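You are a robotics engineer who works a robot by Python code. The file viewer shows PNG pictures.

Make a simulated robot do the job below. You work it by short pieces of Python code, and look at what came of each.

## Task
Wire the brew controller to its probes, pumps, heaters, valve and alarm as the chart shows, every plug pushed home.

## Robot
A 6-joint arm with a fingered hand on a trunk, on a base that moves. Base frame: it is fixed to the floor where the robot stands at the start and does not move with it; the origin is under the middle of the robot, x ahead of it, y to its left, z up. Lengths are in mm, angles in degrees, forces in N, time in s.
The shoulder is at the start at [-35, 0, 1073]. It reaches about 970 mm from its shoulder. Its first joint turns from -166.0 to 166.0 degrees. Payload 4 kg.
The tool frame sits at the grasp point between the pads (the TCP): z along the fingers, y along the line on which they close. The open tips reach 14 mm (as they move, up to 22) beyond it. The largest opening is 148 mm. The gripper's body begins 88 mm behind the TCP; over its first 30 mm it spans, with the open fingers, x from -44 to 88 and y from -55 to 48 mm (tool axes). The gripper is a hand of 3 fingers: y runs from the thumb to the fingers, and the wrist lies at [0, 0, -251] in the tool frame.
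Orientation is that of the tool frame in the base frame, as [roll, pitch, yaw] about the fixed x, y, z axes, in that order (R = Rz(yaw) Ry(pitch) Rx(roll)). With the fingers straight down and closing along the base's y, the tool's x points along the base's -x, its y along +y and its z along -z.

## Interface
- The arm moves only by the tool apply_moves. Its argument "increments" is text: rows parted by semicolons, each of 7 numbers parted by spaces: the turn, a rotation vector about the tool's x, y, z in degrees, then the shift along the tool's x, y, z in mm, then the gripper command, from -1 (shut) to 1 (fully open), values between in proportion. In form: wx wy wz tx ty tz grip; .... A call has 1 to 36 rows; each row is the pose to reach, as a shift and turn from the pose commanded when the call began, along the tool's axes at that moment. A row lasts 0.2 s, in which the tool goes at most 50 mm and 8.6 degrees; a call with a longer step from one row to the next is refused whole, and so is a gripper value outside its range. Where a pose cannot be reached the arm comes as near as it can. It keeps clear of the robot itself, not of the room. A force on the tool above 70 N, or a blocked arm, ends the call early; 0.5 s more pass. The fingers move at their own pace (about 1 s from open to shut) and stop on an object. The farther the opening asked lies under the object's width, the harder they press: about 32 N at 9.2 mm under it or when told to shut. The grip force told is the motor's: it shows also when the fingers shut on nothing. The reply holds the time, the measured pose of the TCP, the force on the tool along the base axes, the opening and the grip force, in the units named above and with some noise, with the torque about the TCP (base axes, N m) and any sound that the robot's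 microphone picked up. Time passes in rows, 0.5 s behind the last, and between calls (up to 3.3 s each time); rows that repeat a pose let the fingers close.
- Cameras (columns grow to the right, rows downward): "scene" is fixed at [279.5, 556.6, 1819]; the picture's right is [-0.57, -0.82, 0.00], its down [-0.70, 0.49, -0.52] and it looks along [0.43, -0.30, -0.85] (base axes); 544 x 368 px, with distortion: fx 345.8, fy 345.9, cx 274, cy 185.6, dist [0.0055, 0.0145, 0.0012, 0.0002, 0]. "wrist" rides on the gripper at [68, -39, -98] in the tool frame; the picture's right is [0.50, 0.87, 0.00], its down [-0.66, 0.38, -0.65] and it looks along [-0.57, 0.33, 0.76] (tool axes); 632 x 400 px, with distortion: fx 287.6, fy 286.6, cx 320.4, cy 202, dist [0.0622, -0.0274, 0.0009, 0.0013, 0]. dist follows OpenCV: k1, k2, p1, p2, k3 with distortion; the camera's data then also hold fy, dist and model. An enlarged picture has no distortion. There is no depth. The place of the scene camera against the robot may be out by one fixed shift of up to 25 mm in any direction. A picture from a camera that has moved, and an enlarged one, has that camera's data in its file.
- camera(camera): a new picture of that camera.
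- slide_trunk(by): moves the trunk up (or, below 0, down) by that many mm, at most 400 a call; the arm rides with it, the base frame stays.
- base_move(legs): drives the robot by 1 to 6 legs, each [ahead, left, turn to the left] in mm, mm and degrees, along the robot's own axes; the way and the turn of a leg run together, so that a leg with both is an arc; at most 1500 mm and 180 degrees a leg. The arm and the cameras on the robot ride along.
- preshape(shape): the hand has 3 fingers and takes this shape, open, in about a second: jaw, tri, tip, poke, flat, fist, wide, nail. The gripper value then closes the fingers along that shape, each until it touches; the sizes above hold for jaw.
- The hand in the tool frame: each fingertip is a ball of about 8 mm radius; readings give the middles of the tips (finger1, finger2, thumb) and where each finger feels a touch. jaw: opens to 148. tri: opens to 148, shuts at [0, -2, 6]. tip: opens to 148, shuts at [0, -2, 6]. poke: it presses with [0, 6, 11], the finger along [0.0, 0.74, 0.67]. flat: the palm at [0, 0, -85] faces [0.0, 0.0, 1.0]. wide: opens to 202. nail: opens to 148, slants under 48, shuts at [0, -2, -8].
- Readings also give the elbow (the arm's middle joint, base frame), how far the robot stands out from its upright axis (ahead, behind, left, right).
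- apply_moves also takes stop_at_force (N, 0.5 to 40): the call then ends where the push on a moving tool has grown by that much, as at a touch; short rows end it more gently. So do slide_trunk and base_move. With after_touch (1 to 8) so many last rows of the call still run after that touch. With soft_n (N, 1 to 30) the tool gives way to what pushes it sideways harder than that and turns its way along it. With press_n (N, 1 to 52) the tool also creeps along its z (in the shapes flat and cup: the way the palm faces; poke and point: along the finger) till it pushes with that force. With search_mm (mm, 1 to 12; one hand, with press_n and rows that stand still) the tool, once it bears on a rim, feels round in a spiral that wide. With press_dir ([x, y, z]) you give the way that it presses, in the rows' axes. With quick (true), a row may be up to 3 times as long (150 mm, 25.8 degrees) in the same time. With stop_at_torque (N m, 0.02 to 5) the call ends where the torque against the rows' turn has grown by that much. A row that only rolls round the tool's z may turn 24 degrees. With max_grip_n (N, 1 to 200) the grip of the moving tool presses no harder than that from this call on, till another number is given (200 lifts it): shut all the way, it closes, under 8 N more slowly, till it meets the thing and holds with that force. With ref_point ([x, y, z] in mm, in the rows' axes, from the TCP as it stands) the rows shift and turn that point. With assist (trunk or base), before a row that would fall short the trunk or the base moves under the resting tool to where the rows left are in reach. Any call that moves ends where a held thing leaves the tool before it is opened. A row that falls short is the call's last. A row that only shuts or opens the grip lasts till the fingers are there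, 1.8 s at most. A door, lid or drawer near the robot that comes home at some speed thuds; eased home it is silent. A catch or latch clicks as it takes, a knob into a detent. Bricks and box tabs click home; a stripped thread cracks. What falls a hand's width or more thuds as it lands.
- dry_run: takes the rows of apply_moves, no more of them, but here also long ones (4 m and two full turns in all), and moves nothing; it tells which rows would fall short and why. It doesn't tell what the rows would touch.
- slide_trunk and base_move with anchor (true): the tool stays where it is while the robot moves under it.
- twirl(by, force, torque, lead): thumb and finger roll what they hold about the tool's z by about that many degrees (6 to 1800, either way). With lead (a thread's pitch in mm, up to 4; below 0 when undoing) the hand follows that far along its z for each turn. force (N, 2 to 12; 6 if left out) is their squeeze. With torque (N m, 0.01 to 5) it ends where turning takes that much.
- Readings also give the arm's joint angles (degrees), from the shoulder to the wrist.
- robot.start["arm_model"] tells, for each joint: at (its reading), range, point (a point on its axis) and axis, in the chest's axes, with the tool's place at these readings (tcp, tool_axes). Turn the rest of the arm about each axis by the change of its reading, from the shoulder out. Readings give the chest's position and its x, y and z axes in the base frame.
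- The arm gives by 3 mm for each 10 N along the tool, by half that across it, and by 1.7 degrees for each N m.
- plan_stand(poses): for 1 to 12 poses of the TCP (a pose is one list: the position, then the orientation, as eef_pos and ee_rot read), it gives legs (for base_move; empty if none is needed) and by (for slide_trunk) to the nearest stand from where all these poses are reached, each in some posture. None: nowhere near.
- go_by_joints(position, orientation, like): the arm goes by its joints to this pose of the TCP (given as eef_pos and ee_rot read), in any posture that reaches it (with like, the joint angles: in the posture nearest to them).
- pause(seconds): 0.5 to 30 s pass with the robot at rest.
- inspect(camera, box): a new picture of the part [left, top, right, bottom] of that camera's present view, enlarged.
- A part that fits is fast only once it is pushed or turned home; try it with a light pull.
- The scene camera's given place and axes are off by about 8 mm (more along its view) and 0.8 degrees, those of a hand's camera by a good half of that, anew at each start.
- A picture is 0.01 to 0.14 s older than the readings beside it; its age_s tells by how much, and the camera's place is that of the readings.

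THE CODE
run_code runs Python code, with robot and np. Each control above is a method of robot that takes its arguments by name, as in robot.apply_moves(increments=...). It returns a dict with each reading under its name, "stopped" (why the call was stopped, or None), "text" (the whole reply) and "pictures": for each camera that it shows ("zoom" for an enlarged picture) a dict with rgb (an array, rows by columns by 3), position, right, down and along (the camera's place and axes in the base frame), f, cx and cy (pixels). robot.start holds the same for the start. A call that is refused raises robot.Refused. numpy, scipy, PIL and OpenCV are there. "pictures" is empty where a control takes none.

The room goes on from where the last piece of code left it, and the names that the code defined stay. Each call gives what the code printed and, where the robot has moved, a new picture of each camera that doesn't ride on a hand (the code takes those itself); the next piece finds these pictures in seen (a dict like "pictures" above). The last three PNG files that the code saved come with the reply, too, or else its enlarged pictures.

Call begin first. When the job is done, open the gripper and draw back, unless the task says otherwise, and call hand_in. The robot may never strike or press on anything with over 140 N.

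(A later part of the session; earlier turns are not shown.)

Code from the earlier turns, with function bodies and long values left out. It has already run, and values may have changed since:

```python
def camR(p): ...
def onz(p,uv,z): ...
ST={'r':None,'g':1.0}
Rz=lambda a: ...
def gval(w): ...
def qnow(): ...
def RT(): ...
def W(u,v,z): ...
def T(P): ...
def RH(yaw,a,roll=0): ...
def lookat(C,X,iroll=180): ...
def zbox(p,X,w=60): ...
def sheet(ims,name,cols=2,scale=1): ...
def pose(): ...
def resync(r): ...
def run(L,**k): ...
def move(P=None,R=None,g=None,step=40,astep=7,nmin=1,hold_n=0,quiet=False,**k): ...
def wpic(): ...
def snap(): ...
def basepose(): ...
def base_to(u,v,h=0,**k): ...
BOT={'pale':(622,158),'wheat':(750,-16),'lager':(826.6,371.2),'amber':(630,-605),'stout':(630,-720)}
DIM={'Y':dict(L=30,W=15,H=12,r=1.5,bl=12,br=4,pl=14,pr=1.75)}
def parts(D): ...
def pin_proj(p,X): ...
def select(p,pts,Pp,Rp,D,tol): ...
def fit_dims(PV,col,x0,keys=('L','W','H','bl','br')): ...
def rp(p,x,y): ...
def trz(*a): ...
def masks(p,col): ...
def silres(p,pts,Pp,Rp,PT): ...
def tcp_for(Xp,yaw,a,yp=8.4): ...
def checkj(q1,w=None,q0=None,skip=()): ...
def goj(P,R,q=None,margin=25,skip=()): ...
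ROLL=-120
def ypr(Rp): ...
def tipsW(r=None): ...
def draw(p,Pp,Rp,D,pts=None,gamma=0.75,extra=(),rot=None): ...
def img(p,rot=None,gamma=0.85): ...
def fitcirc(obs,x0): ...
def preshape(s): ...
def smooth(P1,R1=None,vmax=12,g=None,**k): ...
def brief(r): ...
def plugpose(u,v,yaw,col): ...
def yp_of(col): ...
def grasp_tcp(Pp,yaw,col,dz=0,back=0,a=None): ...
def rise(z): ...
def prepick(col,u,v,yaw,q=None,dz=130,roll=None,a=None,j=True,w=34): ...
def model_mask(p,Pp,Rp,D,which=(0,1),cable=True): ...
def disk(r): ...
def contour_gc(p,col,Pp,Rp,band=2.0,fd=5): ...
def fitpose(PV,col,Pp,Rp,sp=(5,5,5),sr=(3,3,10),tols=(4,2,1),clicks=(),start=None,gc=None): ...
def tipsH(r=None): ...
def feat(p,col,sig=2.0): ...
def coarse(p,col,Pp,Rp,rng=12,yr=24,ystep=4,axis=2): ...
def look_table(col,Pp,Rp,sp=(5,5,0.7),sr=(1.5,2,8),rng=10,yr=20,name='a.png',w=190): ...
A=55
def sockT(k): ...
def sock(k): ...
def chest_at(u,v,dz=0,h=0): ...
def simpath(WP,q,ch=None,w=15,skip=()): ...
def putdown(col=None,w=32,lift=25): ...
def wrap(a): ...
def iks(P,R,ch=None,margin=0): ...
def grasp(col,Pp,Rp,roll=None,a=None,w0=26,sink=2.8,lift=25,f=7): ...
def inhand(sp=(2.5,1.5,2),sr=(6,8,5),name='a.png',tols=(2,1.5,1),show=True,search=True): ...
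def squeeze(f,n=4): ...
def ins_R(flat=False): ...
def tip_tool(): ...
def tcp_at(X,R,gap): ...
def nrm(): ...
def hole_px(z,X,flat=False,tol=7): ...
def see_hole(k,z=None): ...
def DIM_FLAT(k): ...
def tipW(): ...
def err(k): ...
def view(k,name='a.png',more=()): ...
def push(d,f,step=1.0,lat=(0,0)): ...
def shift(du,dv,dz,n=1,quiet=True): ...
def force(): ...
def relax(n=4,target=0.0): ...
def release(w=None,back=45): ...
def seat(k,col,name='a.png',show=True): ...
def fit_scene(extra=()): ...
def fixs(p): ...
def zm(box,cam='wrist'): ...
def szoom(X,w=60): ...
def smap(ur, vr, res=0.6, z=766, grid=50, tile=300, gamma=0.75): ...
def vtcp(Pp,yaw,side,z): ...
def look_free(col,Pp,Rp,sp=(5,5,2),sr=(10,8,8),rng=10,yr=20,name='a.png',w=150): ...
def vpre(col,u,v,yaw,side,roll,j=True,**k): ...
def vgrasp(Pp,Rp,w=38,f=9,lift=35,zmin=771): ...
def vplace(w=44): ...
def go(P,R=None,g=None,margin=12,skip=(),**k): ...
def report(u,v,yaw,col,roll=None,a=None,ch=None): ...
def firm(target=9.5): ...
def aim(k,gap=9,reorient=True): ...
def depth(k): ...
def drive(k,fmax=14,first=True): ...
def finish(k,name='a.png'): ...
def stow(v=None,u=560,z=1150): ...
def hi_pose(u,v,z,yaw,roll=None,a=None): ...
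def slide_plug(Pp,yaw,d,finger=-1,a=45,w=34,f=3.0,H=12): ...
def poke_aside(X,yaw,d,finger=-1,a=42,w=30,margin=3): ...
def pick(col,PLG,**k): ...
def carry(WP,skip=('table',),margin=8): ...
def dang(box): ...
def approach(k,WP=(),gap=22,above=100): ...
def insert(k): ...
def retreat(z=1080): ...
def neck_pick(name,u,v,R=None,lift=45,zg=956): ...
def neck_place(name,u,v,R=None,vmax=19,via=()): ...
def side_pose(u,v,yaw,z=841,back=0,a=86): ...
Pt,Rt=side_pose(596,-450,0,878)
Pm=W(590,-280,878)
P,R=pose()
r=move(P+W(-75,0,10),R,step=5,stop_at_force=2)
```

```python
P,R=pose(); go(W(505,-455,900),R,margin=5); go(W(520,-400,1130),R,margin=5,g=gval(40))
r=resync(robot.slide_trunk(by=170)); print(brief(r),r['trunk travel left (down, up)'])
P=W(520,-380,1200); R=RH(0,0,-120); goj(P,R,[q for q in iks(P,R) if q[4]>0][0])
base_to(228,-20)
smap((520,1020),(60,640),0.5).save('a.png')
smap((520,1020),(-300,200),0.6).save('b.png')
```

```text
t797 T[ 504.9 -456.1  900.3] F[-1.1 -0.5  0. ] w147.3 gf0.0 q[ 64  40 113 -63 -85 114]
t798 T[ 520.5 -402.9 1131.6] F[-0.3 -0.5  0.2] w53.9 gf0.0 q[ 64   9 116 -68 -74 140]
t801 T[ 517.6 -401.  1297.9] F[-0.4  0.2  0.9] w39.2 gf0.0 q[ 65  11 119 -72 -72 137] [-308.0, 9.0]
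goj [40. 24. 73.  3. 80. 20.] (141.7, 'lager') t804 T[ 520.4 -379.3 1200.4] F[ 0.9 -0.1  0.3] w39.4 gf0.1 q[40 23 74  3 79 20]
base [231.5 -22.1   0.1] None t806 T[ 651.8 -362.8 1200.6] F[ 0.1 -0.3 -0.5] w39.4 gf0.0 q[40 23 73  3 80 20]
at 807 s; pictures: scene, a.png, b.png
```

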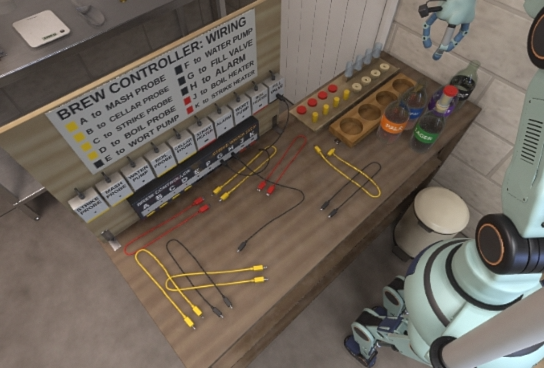

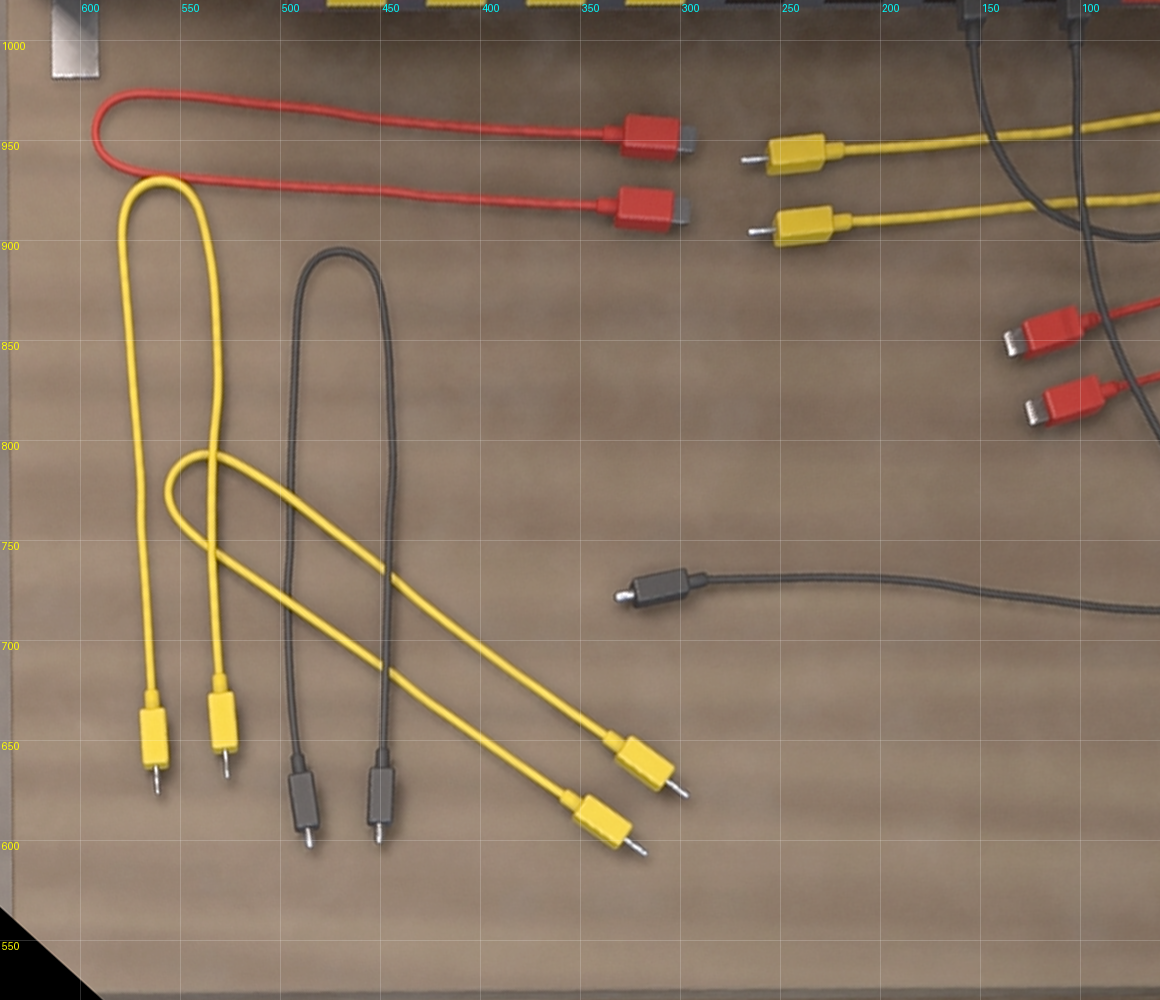

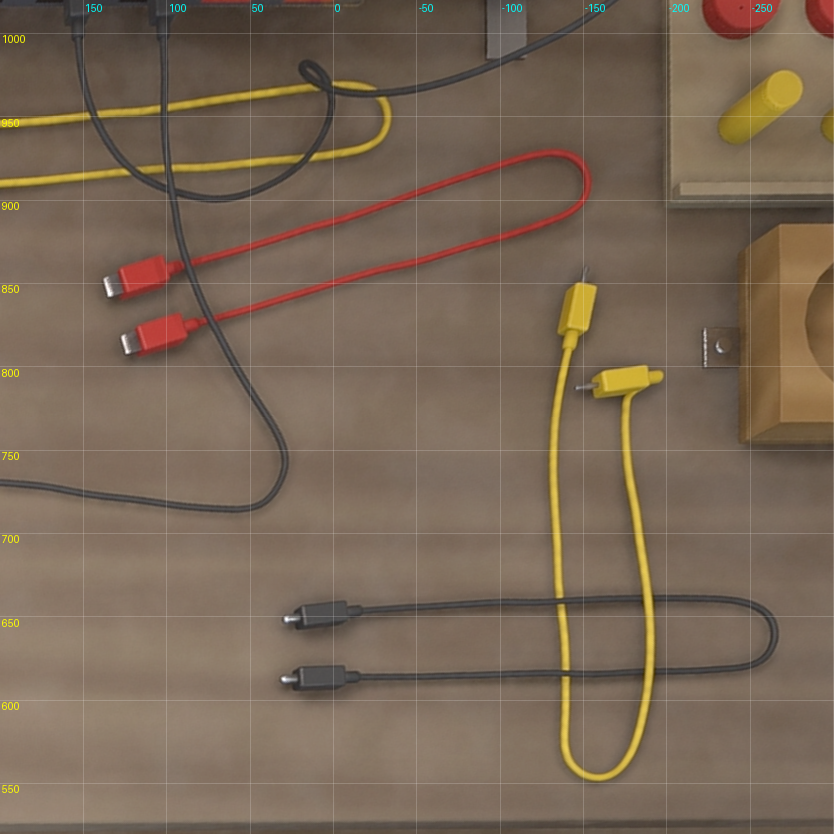

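```python
base_to(230,130)
report(726,310,98,'K')
move(g=gval(34),hold_n=1,quiet=True)
hi_pose(730,270,1000,98)
PLG=prepick('K',726,310,98,j=False)
```

```text
base [230.6 136.6  -0.3] None t809 T[ 650.9 -207.  1199.2] F[-0.7 -0.7  0.2] w39.4 gf0.1 q[40 23 73  3 80 20]
150 [  5.  50.  94.  60.  67. -86.] {}
150 [   5.   50.   94. -120.  -67.   94.] {}
0 [  3.  69.  83.  65.  62. -95.] {}
0 [   3.   69.   83. -115.  -62.   85.] {}
goj [   7.   42.   95. -123.  -72.   99.] (31.3, 'board') t815 T[ 730.8  270.3 1000.4] F[-0.1 -0.3 -0.3] w34.7 gf0.1 q[   7   42   95 -123  -72   99]
t817 T[727.3 297.  799.1] F[-0.5  0.5  0.8] w34.7 gf0.0 q[   4   67   85 -116  -63   86]
plug [724.8  310.49 766.89] [102.   -0.5   0.4] {'n': 175, 'med': 0.07, 'dx': array([-1.2,  0.9,  1.2,  0.4, -0.5,  2. ]), 'sd': array([0.3, 0.3, 0.5, 1.2, 1.2, 0.7])} 0.44
at 818 s; pictures: scene, a.png
```

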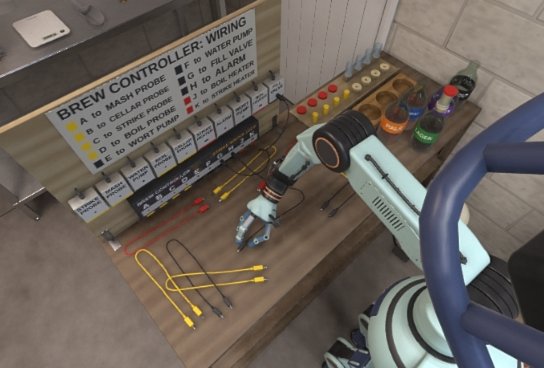

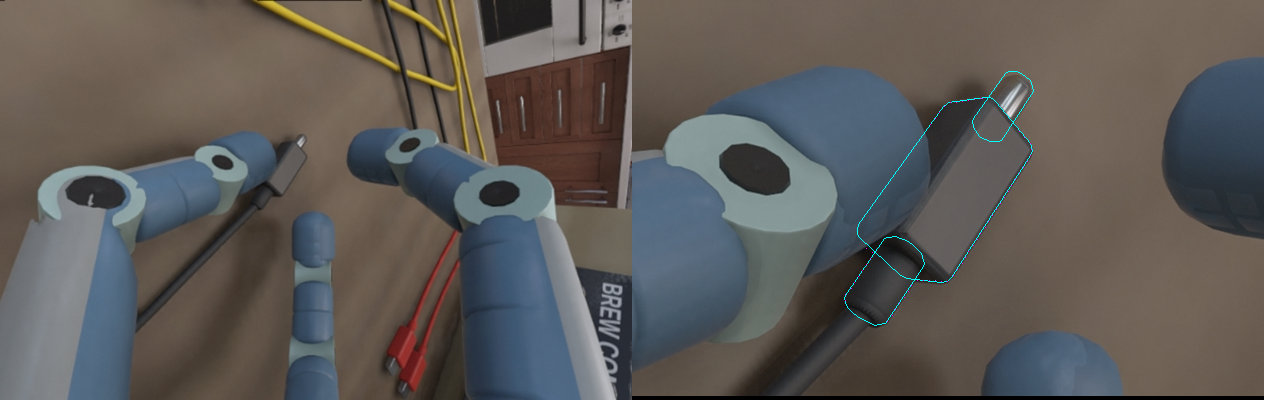

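```python
pick('K',PLG)
carry([(W(740,300,1000),RH(90,55,ROLL)),(W(790,230,1190),RH(80,52,ROLL)),(W(720,260,1100),RH(80,52,ROLL)),(W(700,310,1010),RH(65,55,ROLL)),(W(750,360,900),RH(45,55,ROLL)),(W(815,378,815),RH(30,55,ROLL))])
Pp,Rp=putdown(); K4A=(T(Pp),ypr(Rp)); print(K4A)
rise(1050); go(W(700,250,1150),quiet=True); stow()
smap((560,1020),(-180,480),0.7).save('a.png')
```

```text
t821 T[725.2 303.4 780.8] F[0.  0.2 1.9] w25.8 gf0.0 q[   3   70   81 -118  -64   86] | touch: [-, -, [-4.8, -22.7, 14.6]] | stopped in row 7: force
touch 1.7 above expected
t822 T[724.6 303.4 778.4] F[ 0.3 -0.3  0.9] w15.5 gf5.9 q[   3   70   81 -118  -64   86] | touch: [-, [-7.8, 3.0, 3.1], [-2.2, -9.0, 5.6]]
t824 T[726.7 302.4 802.7] F[-0.6  0.2  0.6] w13.8 gf7.0 q[   3   67   83 -119  -64   87] | touch: [-, [-8.5, 3.5, 4.4], [-3.1, -8.8, 4.8]]
[[  4.25   0.27   3.46]
 [  1.29 -11.42  -7.23]
 [ -0.22  11.82  -9.03]]
in hand: centre [  7.47   0.79 -10.05] ypr [-0.7 -0.7 -1.6] {'n': 95, 'med': 0.03, 'dx': array([ 1.5,  1.2, -0.4, -2.1, -0.1, -0.8]), 'sd': array([0.5, 0.6, 1. , 2.9, 2.1, 1.4])}
firm max 10 t825 T[726.9 302.4 802.6] F[-0.  -0.2  0. ] w12.4 gf9.7 q[   3   67   83 -119  -65   87] | touch: [[-4.5, 2.5, 7.0], [-7.7, 2.7, 4.8], [-2.1, -8.8, 4.8]]
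[[-0.2, 0.8, 1.5], [0.7, -10.7, -8.4], [1.5, 11.5, -9.2]]
in hand: centre [  7.33   0.9  -10.34] ypr [-1.7  1.1 -2. ] {'n': 90, 'med': 0.04, 'dx': array([-0.1,  0.1, -0.3, -0.4,  1.9, -1. ]), 'sd': array([0.5, 0.5, 1. , 2.8, 2.1, 1.3])}
{'q': [[4, 40, 100, -115, -65, 100], [11, 25, 87, -124, -75, 128], [8, 22, 109, -117, -63, 111], [1, 27, 126, -83, -49, 87], [-12, 44, 123, -37, -47, 65], [-18, 59, 108, -12, -46, 60]], 'worst': (158.8, 'panel'), 'm5': 46, 'dq': 10, 'err': 0.0}
t837 T[815.9 377.3 813.8] F[-0.7  0.8 -1.1] w12.3 gf10.1 q[-18  59 108 -12 -47  60] | touch: [[-3.5, 3.9, 7.1], [-7.9, 2.3, 5.2], [-1.8, -8.3, 5.3]]
t842 T[815.2 378.  778.7] F[0.4 0.2 1.2] w12.7 gf9.8 q[-18  64 104 -12 -48  60] | touch: [[-2.9, 1.4, 7.8], [-7.6, 2.8, 5.1], [-1.9, -8.6, 5.1]] | stopped in row 20: force
(array([821.17, 382.45, 768.39]), array([28.5,  0.8, -2.3]))
goj [50. 19. 90.  4. 68.  9.] (185.3, 'lager') t850 T[ 560.7 -242.7 1150.3] F[ 0.4  0.3 -0.4] w32.7 gf0.1 q[50 18 90  4 68  8]
at 850 s; pictures: scene, a.png
```

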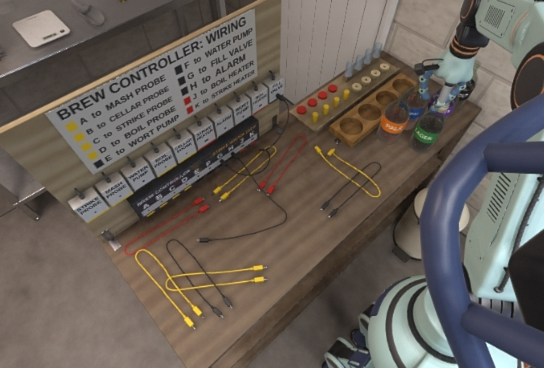

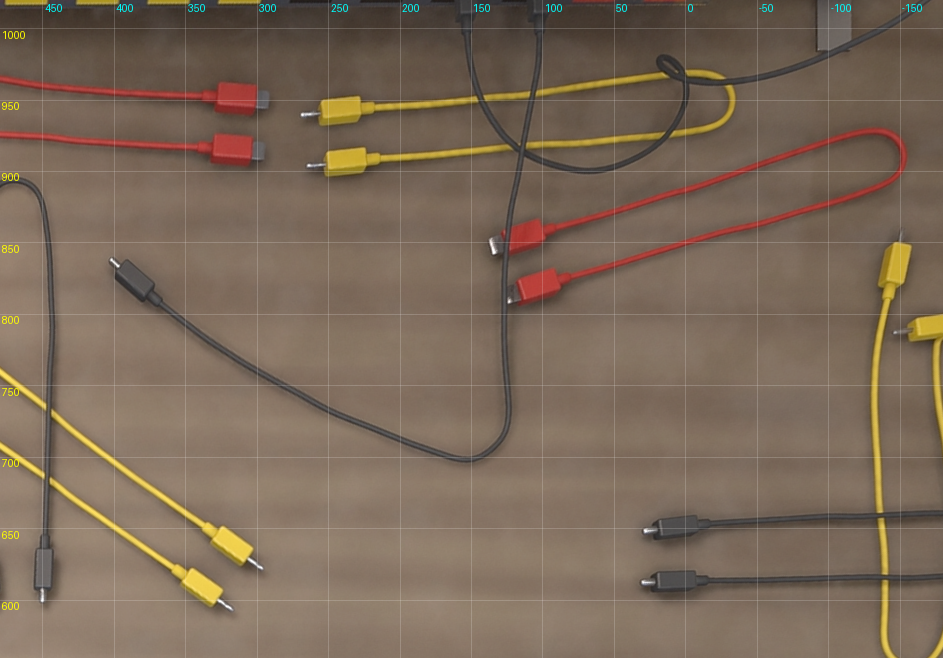

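```python
base_to(230,20); move(g=gval(80),hold_n=1,quiet=True)
X=W(820,103,766); RV2=[]
for i,d in enumerate([(-140,10,200),(-60,-130,200),(-110,110,190)]):
    P,R=lookat(W(*(T(X)+d)),X,180)
    if i==0: goj(P,R,[q for q in iks(P,R) if q[4]>0][0])
    else: go(P,R,quiet=True)
    p=snap(); RV2.append(zm(zbox(p,X,110)))
sheet([img(p) for p in RV2],'a.png',cols=2)
```

```text
base [231.1  12.8   0.4] None t852 T[ 562.7 -360.1 1149.6] F[ 0.2 -0.1  0.4] w32.7 gf0.1 q[50 18 90  4 68  8]
goj [ -9.  48.  90.   1.  43. -47.] (79.8, 'lager') t856 T[748.7 108.3 860.3] F[ 0.1  0.6 -0.1] w79.5 gf0.0 q[ -9  48  90   1  44 -47]
at 864 s; pictures: scene, a.png
```

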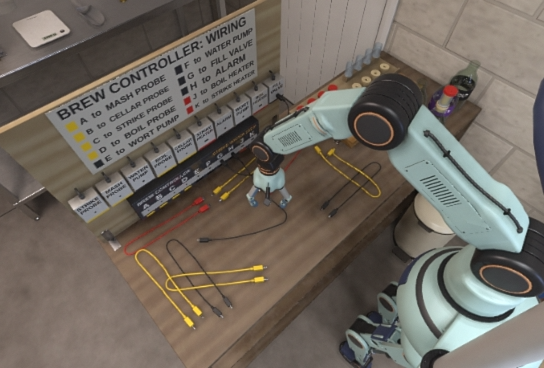

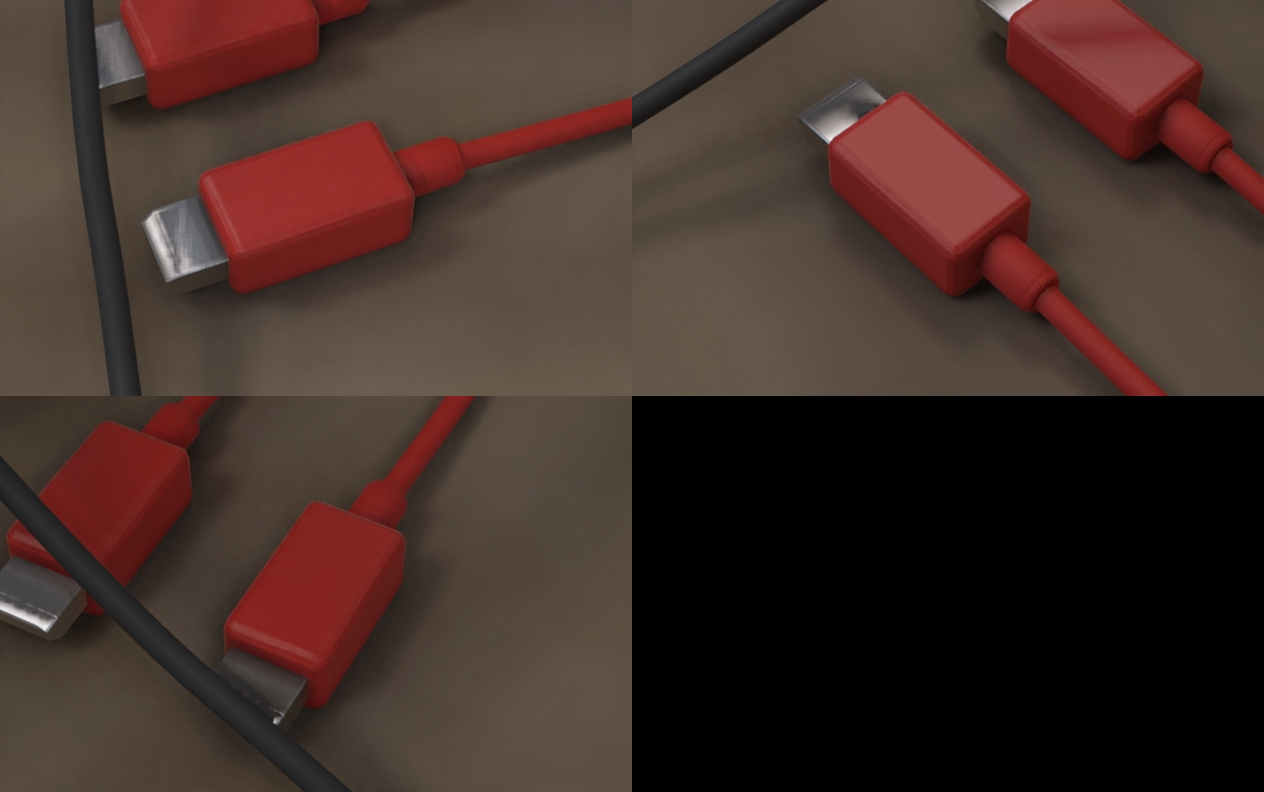

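```python
names=[k for k,v in globals().items() if callable(v) and getattr(v,'__module__',None) in ('__main__',None,globals().get('__name__')) and not k.startswith('_')]
DIM['R']=dict(L=28,W=18,H=11.5,r=1.5,bl=10,br=3.7,pl=11,pw=12.5,ph=5)
Pp,Rp=plugpose(820,103,107,'R')
z=RV2[0]
for it in range(2):
    Rq,sh,sc=coarse(z,'R',Pp,Rp,10 if it==0 else 3,20 if it==0 else 4,4 if it==0 else 2); Pp=onz(z,pin_proj(z,Pp[None])[0]+sh,Pp[2]); Rp=Rq
print(T(Pp),ypr(Rp),sc)
D,ims,x=fit_dims(RV2,'R',np.r_[T(Pp),ypr(Rp)[0]])
sheet(ims+[img(RV2[0]),img(RV2[1]),img(RV2[2])],'a.png',cols=3)
```

```text
[819.41 104.5  765.45] [105.   0.   0.] 0.63264906
[819.12 104.37 765.56 106.99] {'L': np.float64(27.54), 'W': np.float64(16.04), 'H': np.float64(11.73), 'r': 1.5, 'bl': np.float64(9.81), 'br': np.float64(3.78), 'pl': 11, 'pw': 12.5, 'ph': 5} [-0.04 -0.23  1.24  0.29 -0.43  0.12] 0.04847494747506341
at 864 s; pictures: a.png
```

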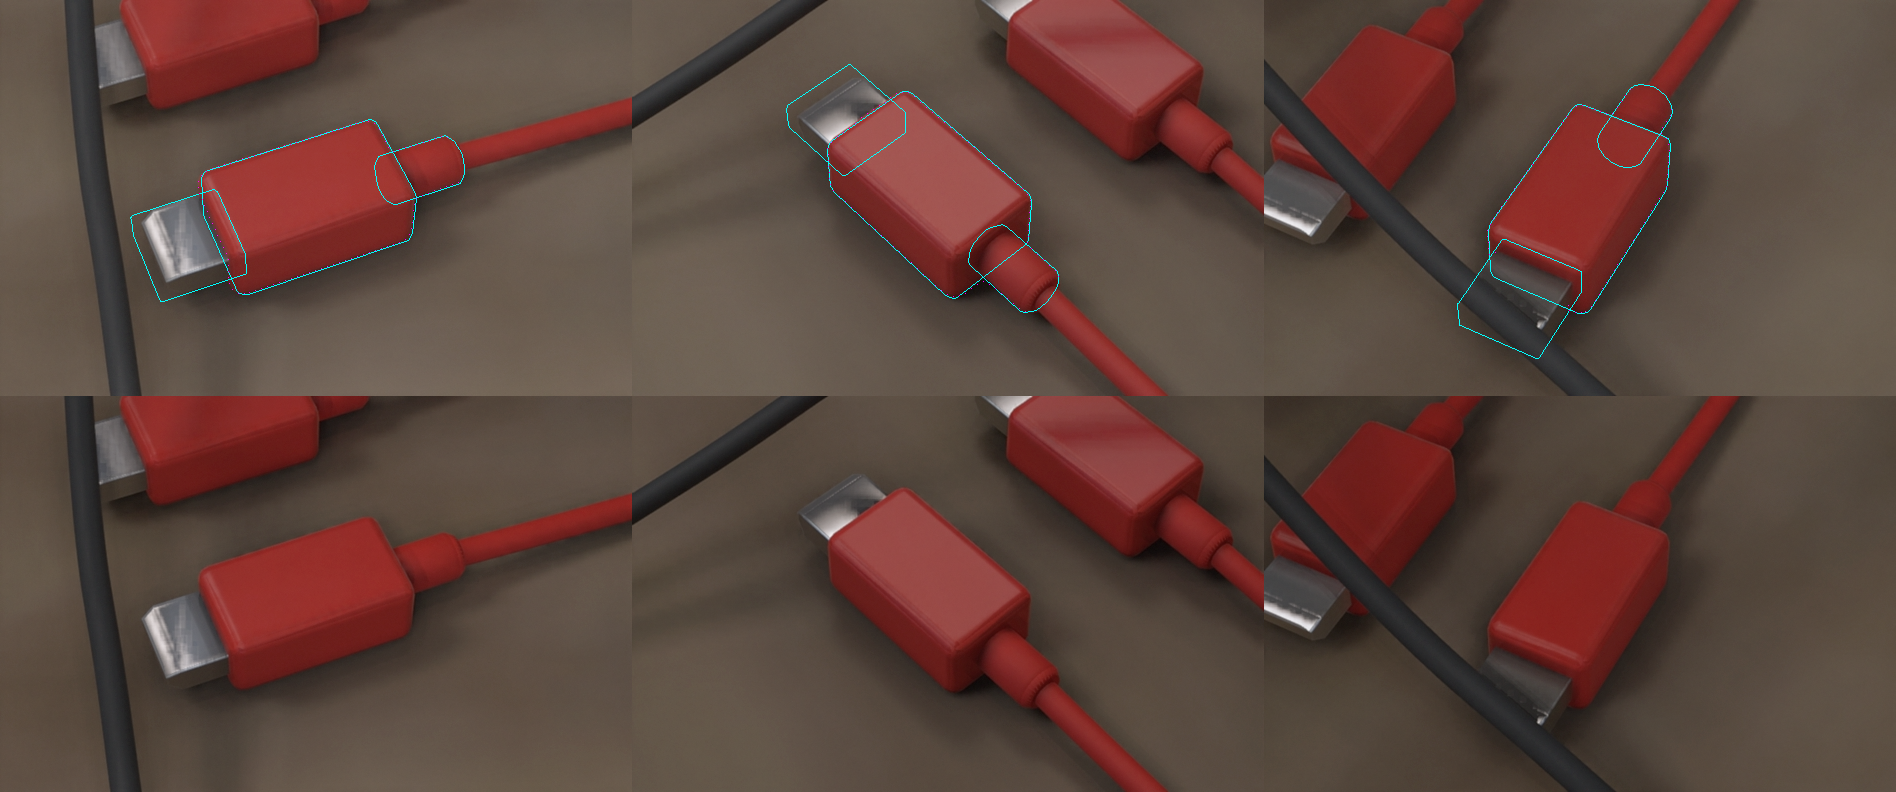

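```python
DIM['R']=dict(L=27.5,W=16.0,H=11.7,r=1.5,bl=9.8,br=3.75,pl=9.6,pw=11.6,ph=4.4)
Pp,Rp=W(*x[:3]),RT()@Rz(x[3])
ims=[draw(p,Pp+camR(p)[:,:2]@x[9+2*i:11+2*i],Rp,DIM['R']) for i,p in enumerate(RV2)]
sheet(ims,'b.png',cols=3)
smap((540,1000),(-300,620),0.6).save('a.png')
print(basepose(),T(pose()[0]),qnow())
report(819,104.4,107,'R')
for k in ('J','BOILH'): print(k,sockT(k))
```

```text
(np.float64(231.1149401985239), np.float64(12.827486777726472), 0.39999999999999947) [762.67 159.04 856.27] [-13.8  48.3  89.    0.2  38.8  -1.1]
150 [ 11.  68.  51.  47.  90. -73.] {'panel': 44}
150 [  11.   68.   51. -133.  -90.  107.] {'panel': 44}
0 [ 10.  89.  33.  48.  87. -74.] {'panel': 41}
0 [  10.   89.   33. -132.  -87.  106.] {'panel': 41}
J [994.91  81.05 829.  ]
BOILH [995.4  -9.8 965.8]
at 864 s; pictures: b.png, a.png
```

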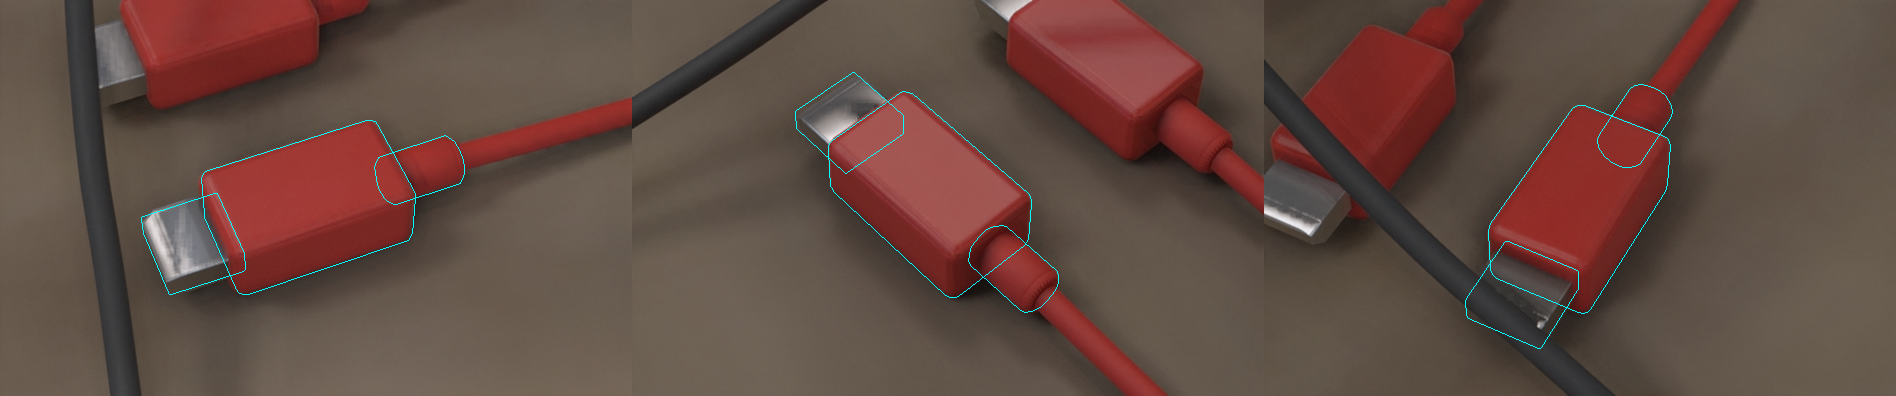

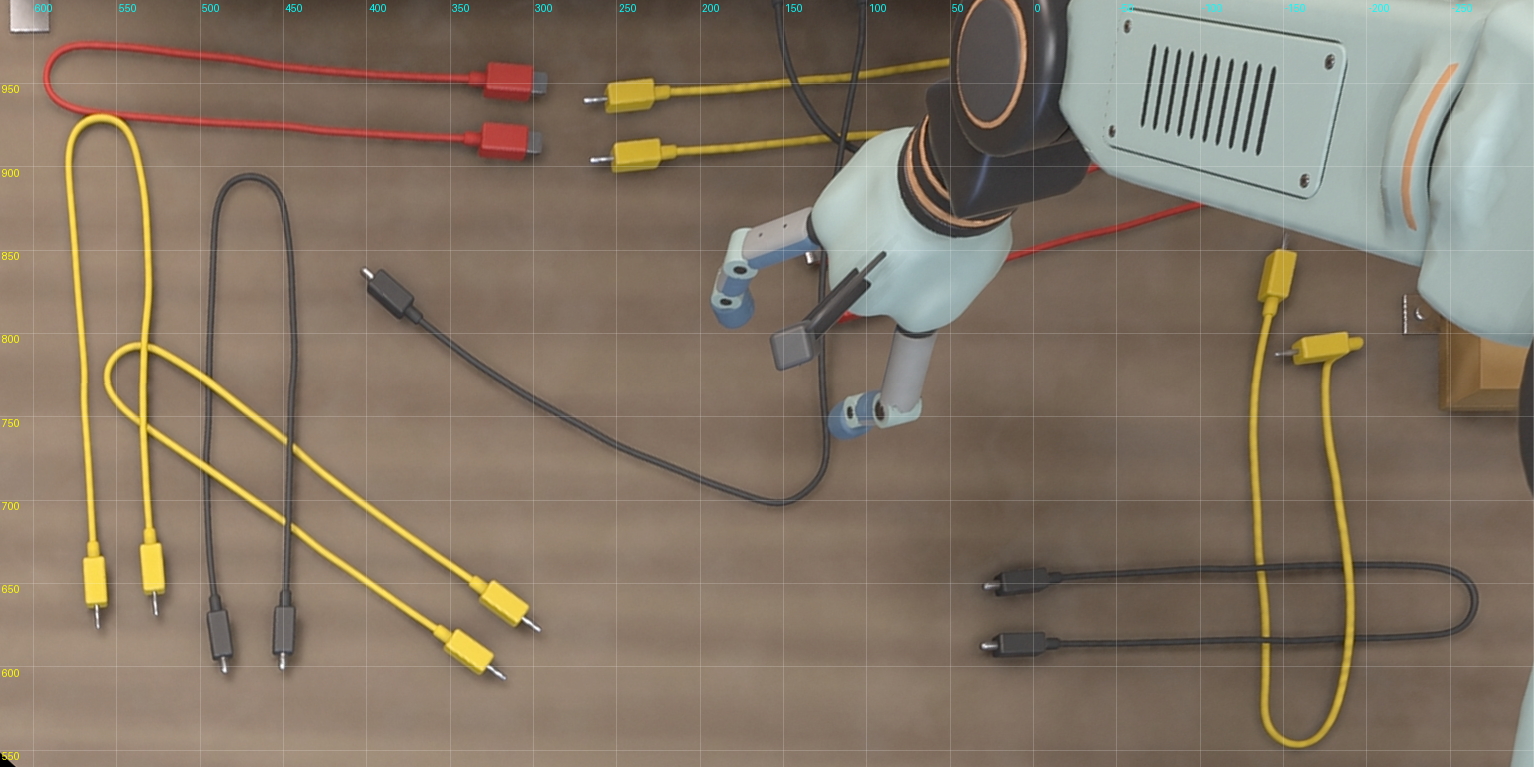

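```python
P,R=pose(); go(W(700,140,1000),R,g=gval(38))
hi_pose(700,90,1000,60)
p=snap(); img(p,False).save('b.png')
smap((680,1000),(-250,300),0.45).save('a.png')
img(szoom(W(900,0,850),170),False).save('c.png')
```

```text
t865 T[ 699.5  139.8 1000.6] F[0.1 0.5 0.4] w39.2 gf0.0 q[-14  26 104   0  47  -1]
goj [ 16.  28. 127. -90. -54.  85.] (153.9, 'panel') t868 T[ 700.1   90.1 1000.7] F[-0.7  0.3  0. ] w37.9 gf0.1 q[ 16  28 127 -90 -54  85]
at 868 s; pictures: scene, b.png, a.png, c.png
```

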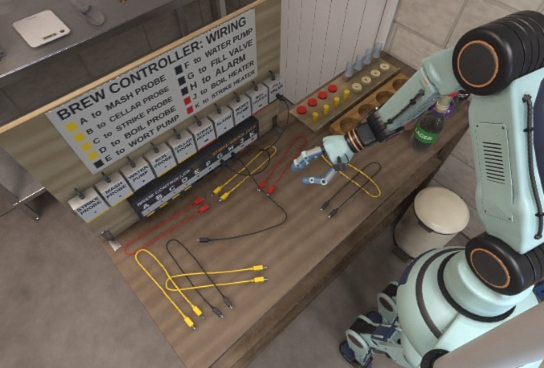

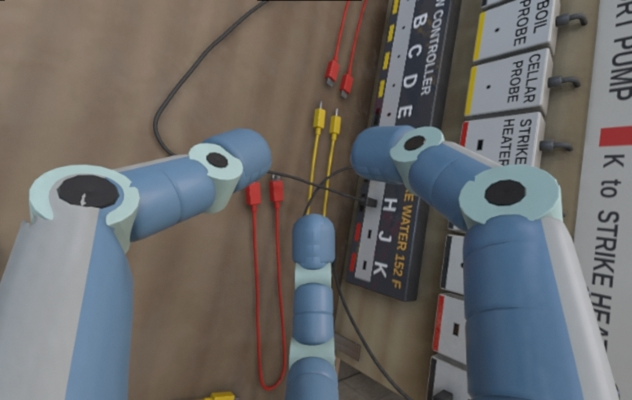

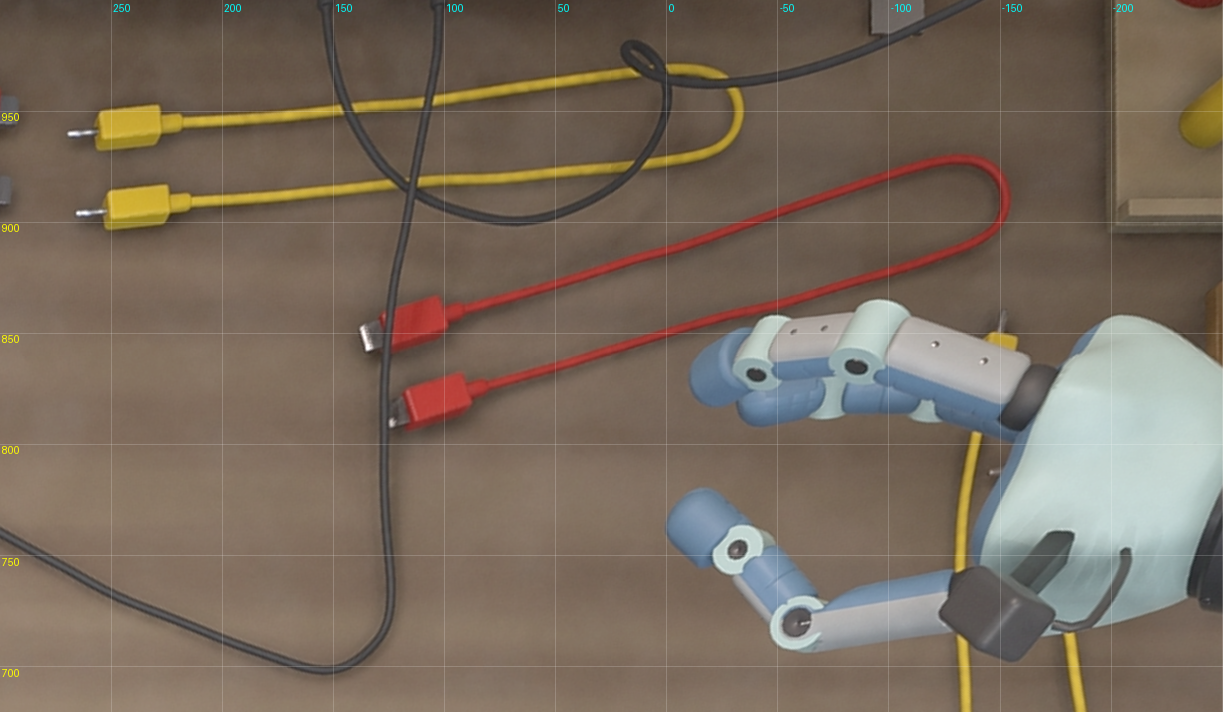

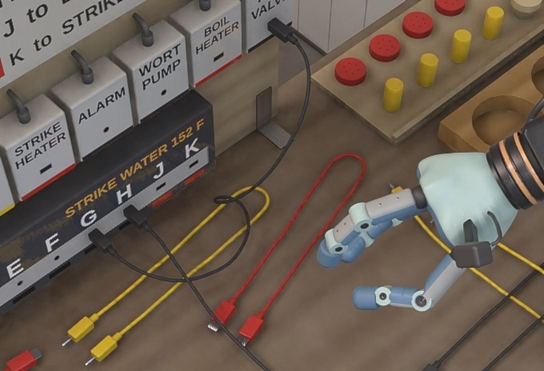

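```python
Pp,Rp=plugpose(819.1,104.4,107,'R'); R=RH(99,A,ROLL)
go(grasp_tcp(Pp,99,'R',70,25)+W(-45,0,0),R,quiet=True)
go(grasp_tcp(Pp,99,'R',25,12),R,skip=('table',),margin=5,step=20)
PLG=look_table('R',Pp,Rp)
img(szoom(W(900,0,850),170),False).save('c.png')
```

```text
t871 T[822.   87.1 806.2] F[ 0.6 -0.4 -0.1] w37.9 gf0.0 q[  12   79   51 -127  -79  102]
plug [818.83 105.   766.41] [107.5  -0.6  -0.9] {'n': 196, 'med': 0.06, 'dx': array([-0.3,  0.3,  0.9, -0.9, -0.6,  0.5]), 'sd': array([0.2, 0.3, 0.4, 1.2, 1.2, 0.7])} 0.71
at 872 s; pictures: scene, a.png, c.png
```

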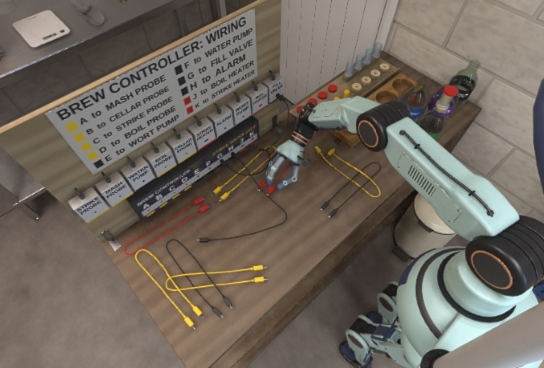

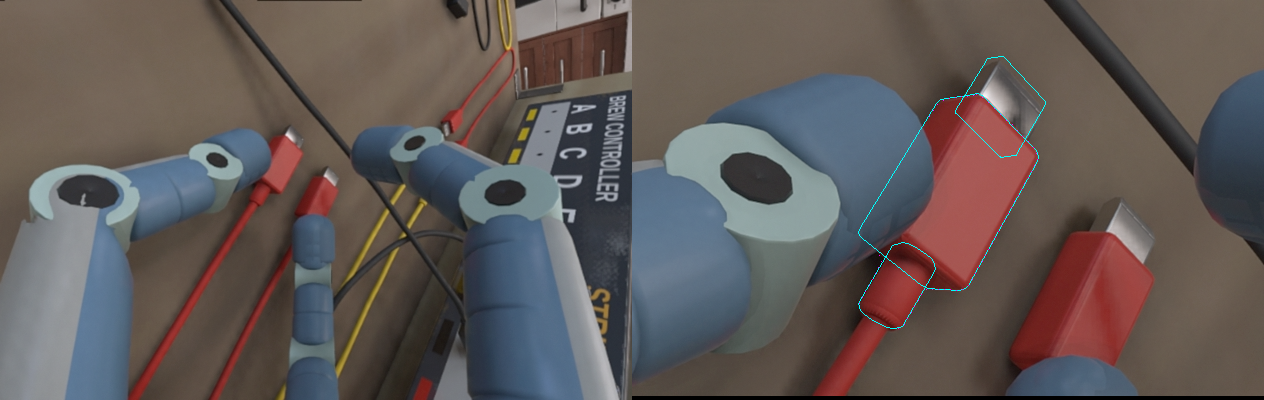

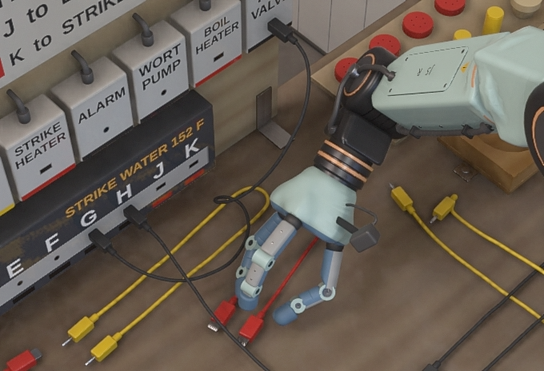

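```python
Pp,Rp=PLG
move(g=gval(30),hold_n=1,quiet=True)
pick('R',(Pp,RT()@Rz(104)),lift=15)
img(szoom(W(900,0,850),170),False).save('c.png')
```

```text
t875 T[821.7  98.5 789.6] F[-0.9  0.8  3. ] w28.7 gf0.0 q[  10   84   42 -130  -83  104] | touch: [-, [-27.4, 15.3, 6.3], -] | stopped in row 3: force
touch 9.6 above expected
TOUCH TOO HIGH
Traceback (most recent call last):
  File "code131", line 3, in <module>
    pick('R',(Pp,RT()@Rz(104)),lift=15)
    ~~~~^^^^^^^^^^^^^^^^^^^^^^^^^^^^^^^
  File "code97", line 3, in pick
    if not grasp(col,*PLG,**k): raise Exception('grasp failed')
                                ^^^^^^^^^^^^^^^^^^^^^^^^^^^^^^^
Exception: grasp failed
at 875 s; pictures: scene
```

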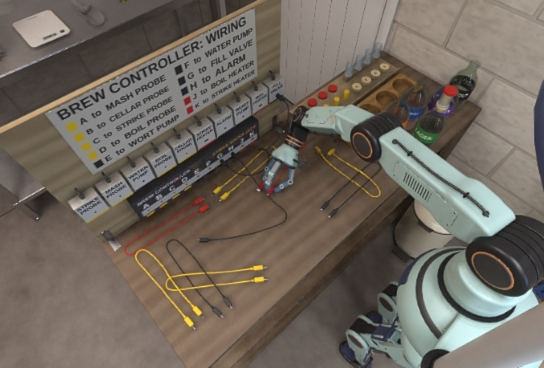

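```python
print(tipsW().round(1)); 
p=snap(); z=zm([200,100,420,240]); sheet([img(p,False),img(z,False),img(szoom(W(830,100,780),60),False)],'a.png')
```

```text
[[816.8 115.8 804.6]
 [840.  101.8 778. ]
 [803.   92.6 776.7]]
at 876 s; pictures: scene, a.png
```

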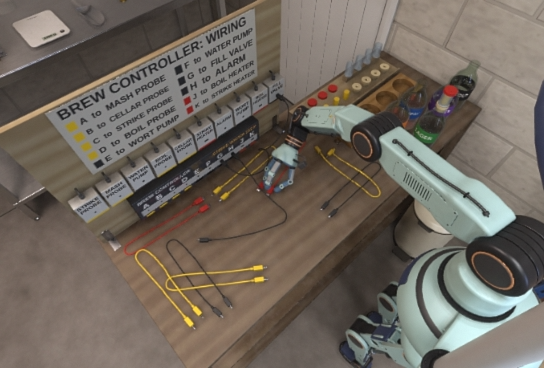

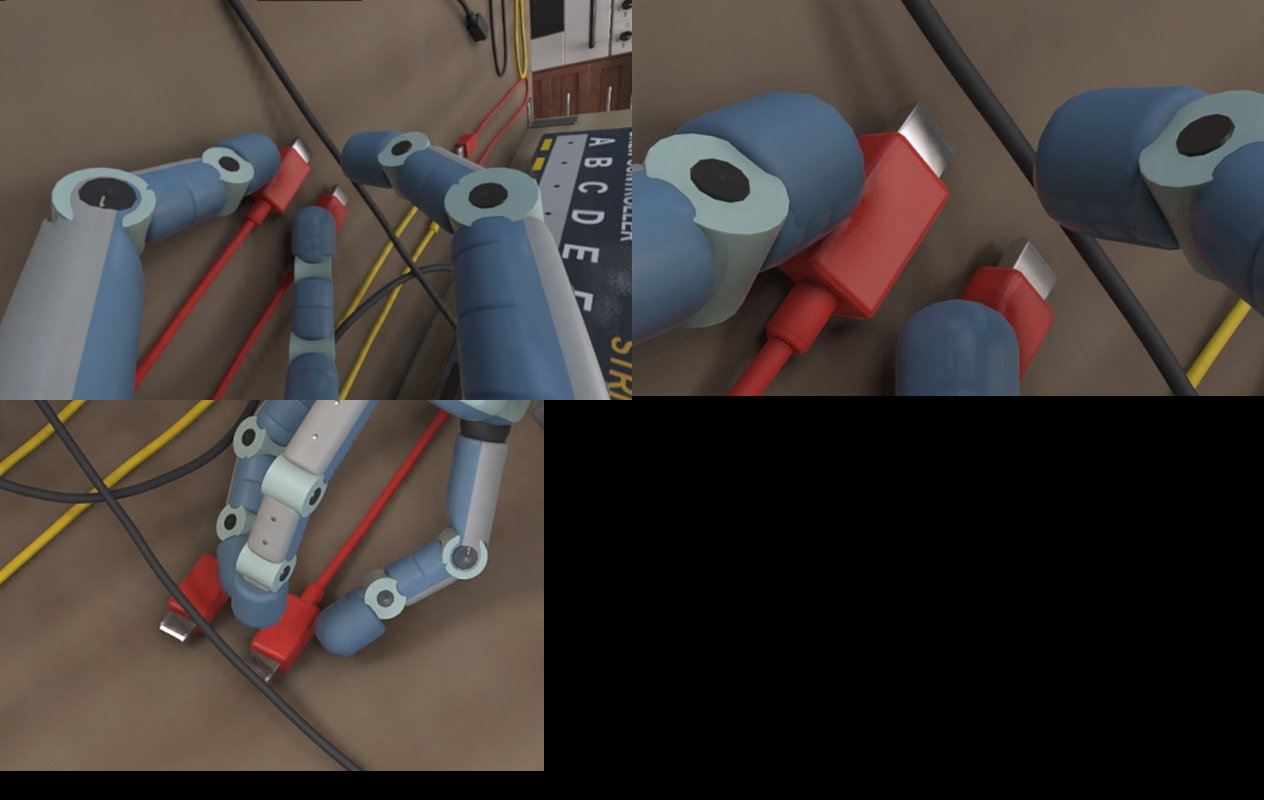

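```python
P,R=pose(); move(P+[0,0,14],R,step=7,quiet=True)
Pp,Rp=PLG
X=Pp+Rp@np.array([-4,-16.5,0])
poke_aside(X,100,(0,20))
P,R=pose()
Pp2=Pp+Rp@np.array([0,19,0])
go(grasp_tcp(Pp2,105,'R',22,12),RH(103,A,ROLL),skip=('table',),margin=5,step=20)
PLG=look_table('R',Pp2,Rp)
img(szoom(W(830,100,780),70),False).save('c.png')
```

```text
{'table': 1, 'panel': 39} {'table': 1, 'panel': 58}
t881 T[853.2 115.1 783.4] F[-0.1 -0.4  1.1] w30.4 gf0.1 q[   6   79   46 -136  -70  112] | touch: [-, -, [-4.2, -27.2, 12.3]] | stopped in row 12: force
[[849.0, 135.6, 794.1], [874.2, 114.6, 771.6], [834.6, 107.8, 771.1]]
t883 T[833.  111.8 783.7] F[ 0.7 -1.3 -0.4] w29.8 gf0.0 q[   6   75   55 -135  -67  107]
t885 T[805.   83.3 800.4] F[0.3 0.7 0.2] w28.7 gf0.0 q[  12   79   51 -130  -81  100]
plug [794.22  98.61 766.12] [112.1  -0.8  -0.8] {'n': 172, 'med': 0.04, 'dx': array([ 0.1,  0. , -0. ,  0.1, -0.2,  0.6]), 'sd': array([0.3, 0.3, 0.4, 1.1, 1.2, 0.7])} 0.66
at 885 s; pictures: scene, a.png, c.png
```

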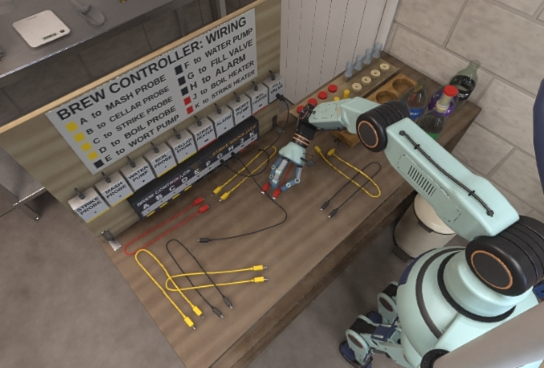

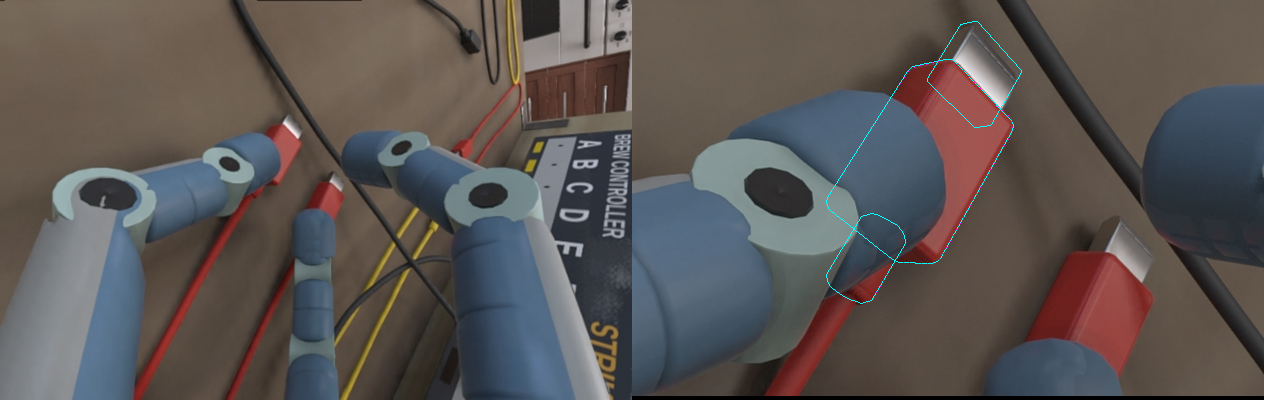

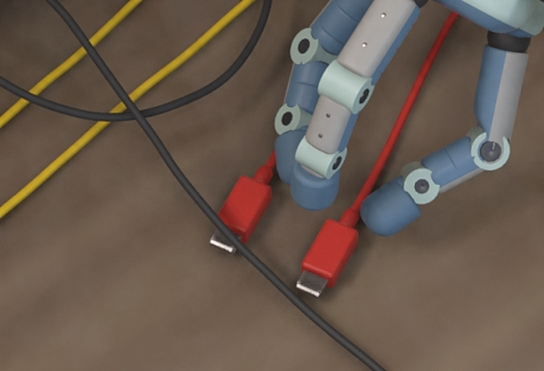

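```python
Pp,Rp=PLG
pick('R',(Pp,RT()@Rz(109)),lift=15)
img(szoom(W(900,0,850),170),False).save('c.png')
```

```text
t888 T[795.6  92.4 782.1] F[ 0.8 -0.3  1.3] w29.5 gf0.1 q[  10   84   45 -133  -85  100] | touch: [-, -, [-4.6, -24.4, 14.4]] | stopped in row 6: force
touch 2.1 above expected
t890 T[796.6  92.7 780.4] F[ 0.3 -0.   0. ] w21.4 gf3.8 q[  10   84   44 -133  -85  100] | touch: [-, [-10.4, 2.8, 5.7], [-2.5, -12.7, 4.9]]
t891 T[795.8  93.6 794. ] F[ 0.3 -0.  -0.5] w18.7 gf5.8 q[  10   82   47 -133  -84  100] | touch: [-, [-9.5, 3.6, 4.0], [-2.0, -11.1, 5.1]]
[[  5.83   0.24   4.49]
 [ -0.43 -13.79  -6.89]
 [ -0.73  13.68 -10.11]]
in hand: centre [  7.38   0.2  -12.22] ypr [ 3.7 -0.3 -4.4] {'n': 130, 'med': 0.06, 'dx': array([ 2.1,  0.4, -0.4, -4.3, -0.5,  3.7]), 'sd': array([0.3, 0.3, 0.5, 2.2, 2.2, 1.2])}
firm max 10 t892 T[795.7  93.5 793.8] F[-0.1 -0.1 -0.3] w15.6 gf10.2 q[  10   82   47 -133  -84  100] | touch: [[-3.6, 2.1, 7.6], [-9.6, 4.2, 4.3], [-2.5, -10.1, 4.6]]
[[0.7, 0.1, 0.6], [0.8, -13.5, -7.3], [-0.1, 13.4, -9.0]]
in hand: centre [  7.39   0.01 -12.43] ypr [ 3.4  2.3 -4.5] {'n': 140, 'med': 0.06, 'dx': array([-0. , -0.2, -0.2, -0.1,  2.5, -0.1]), 'sd': array([0.3, 0.3, 0.5, 2. , 1.7, 0.9])}
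at 893 s; pictures: scene, a.png, c.png
```

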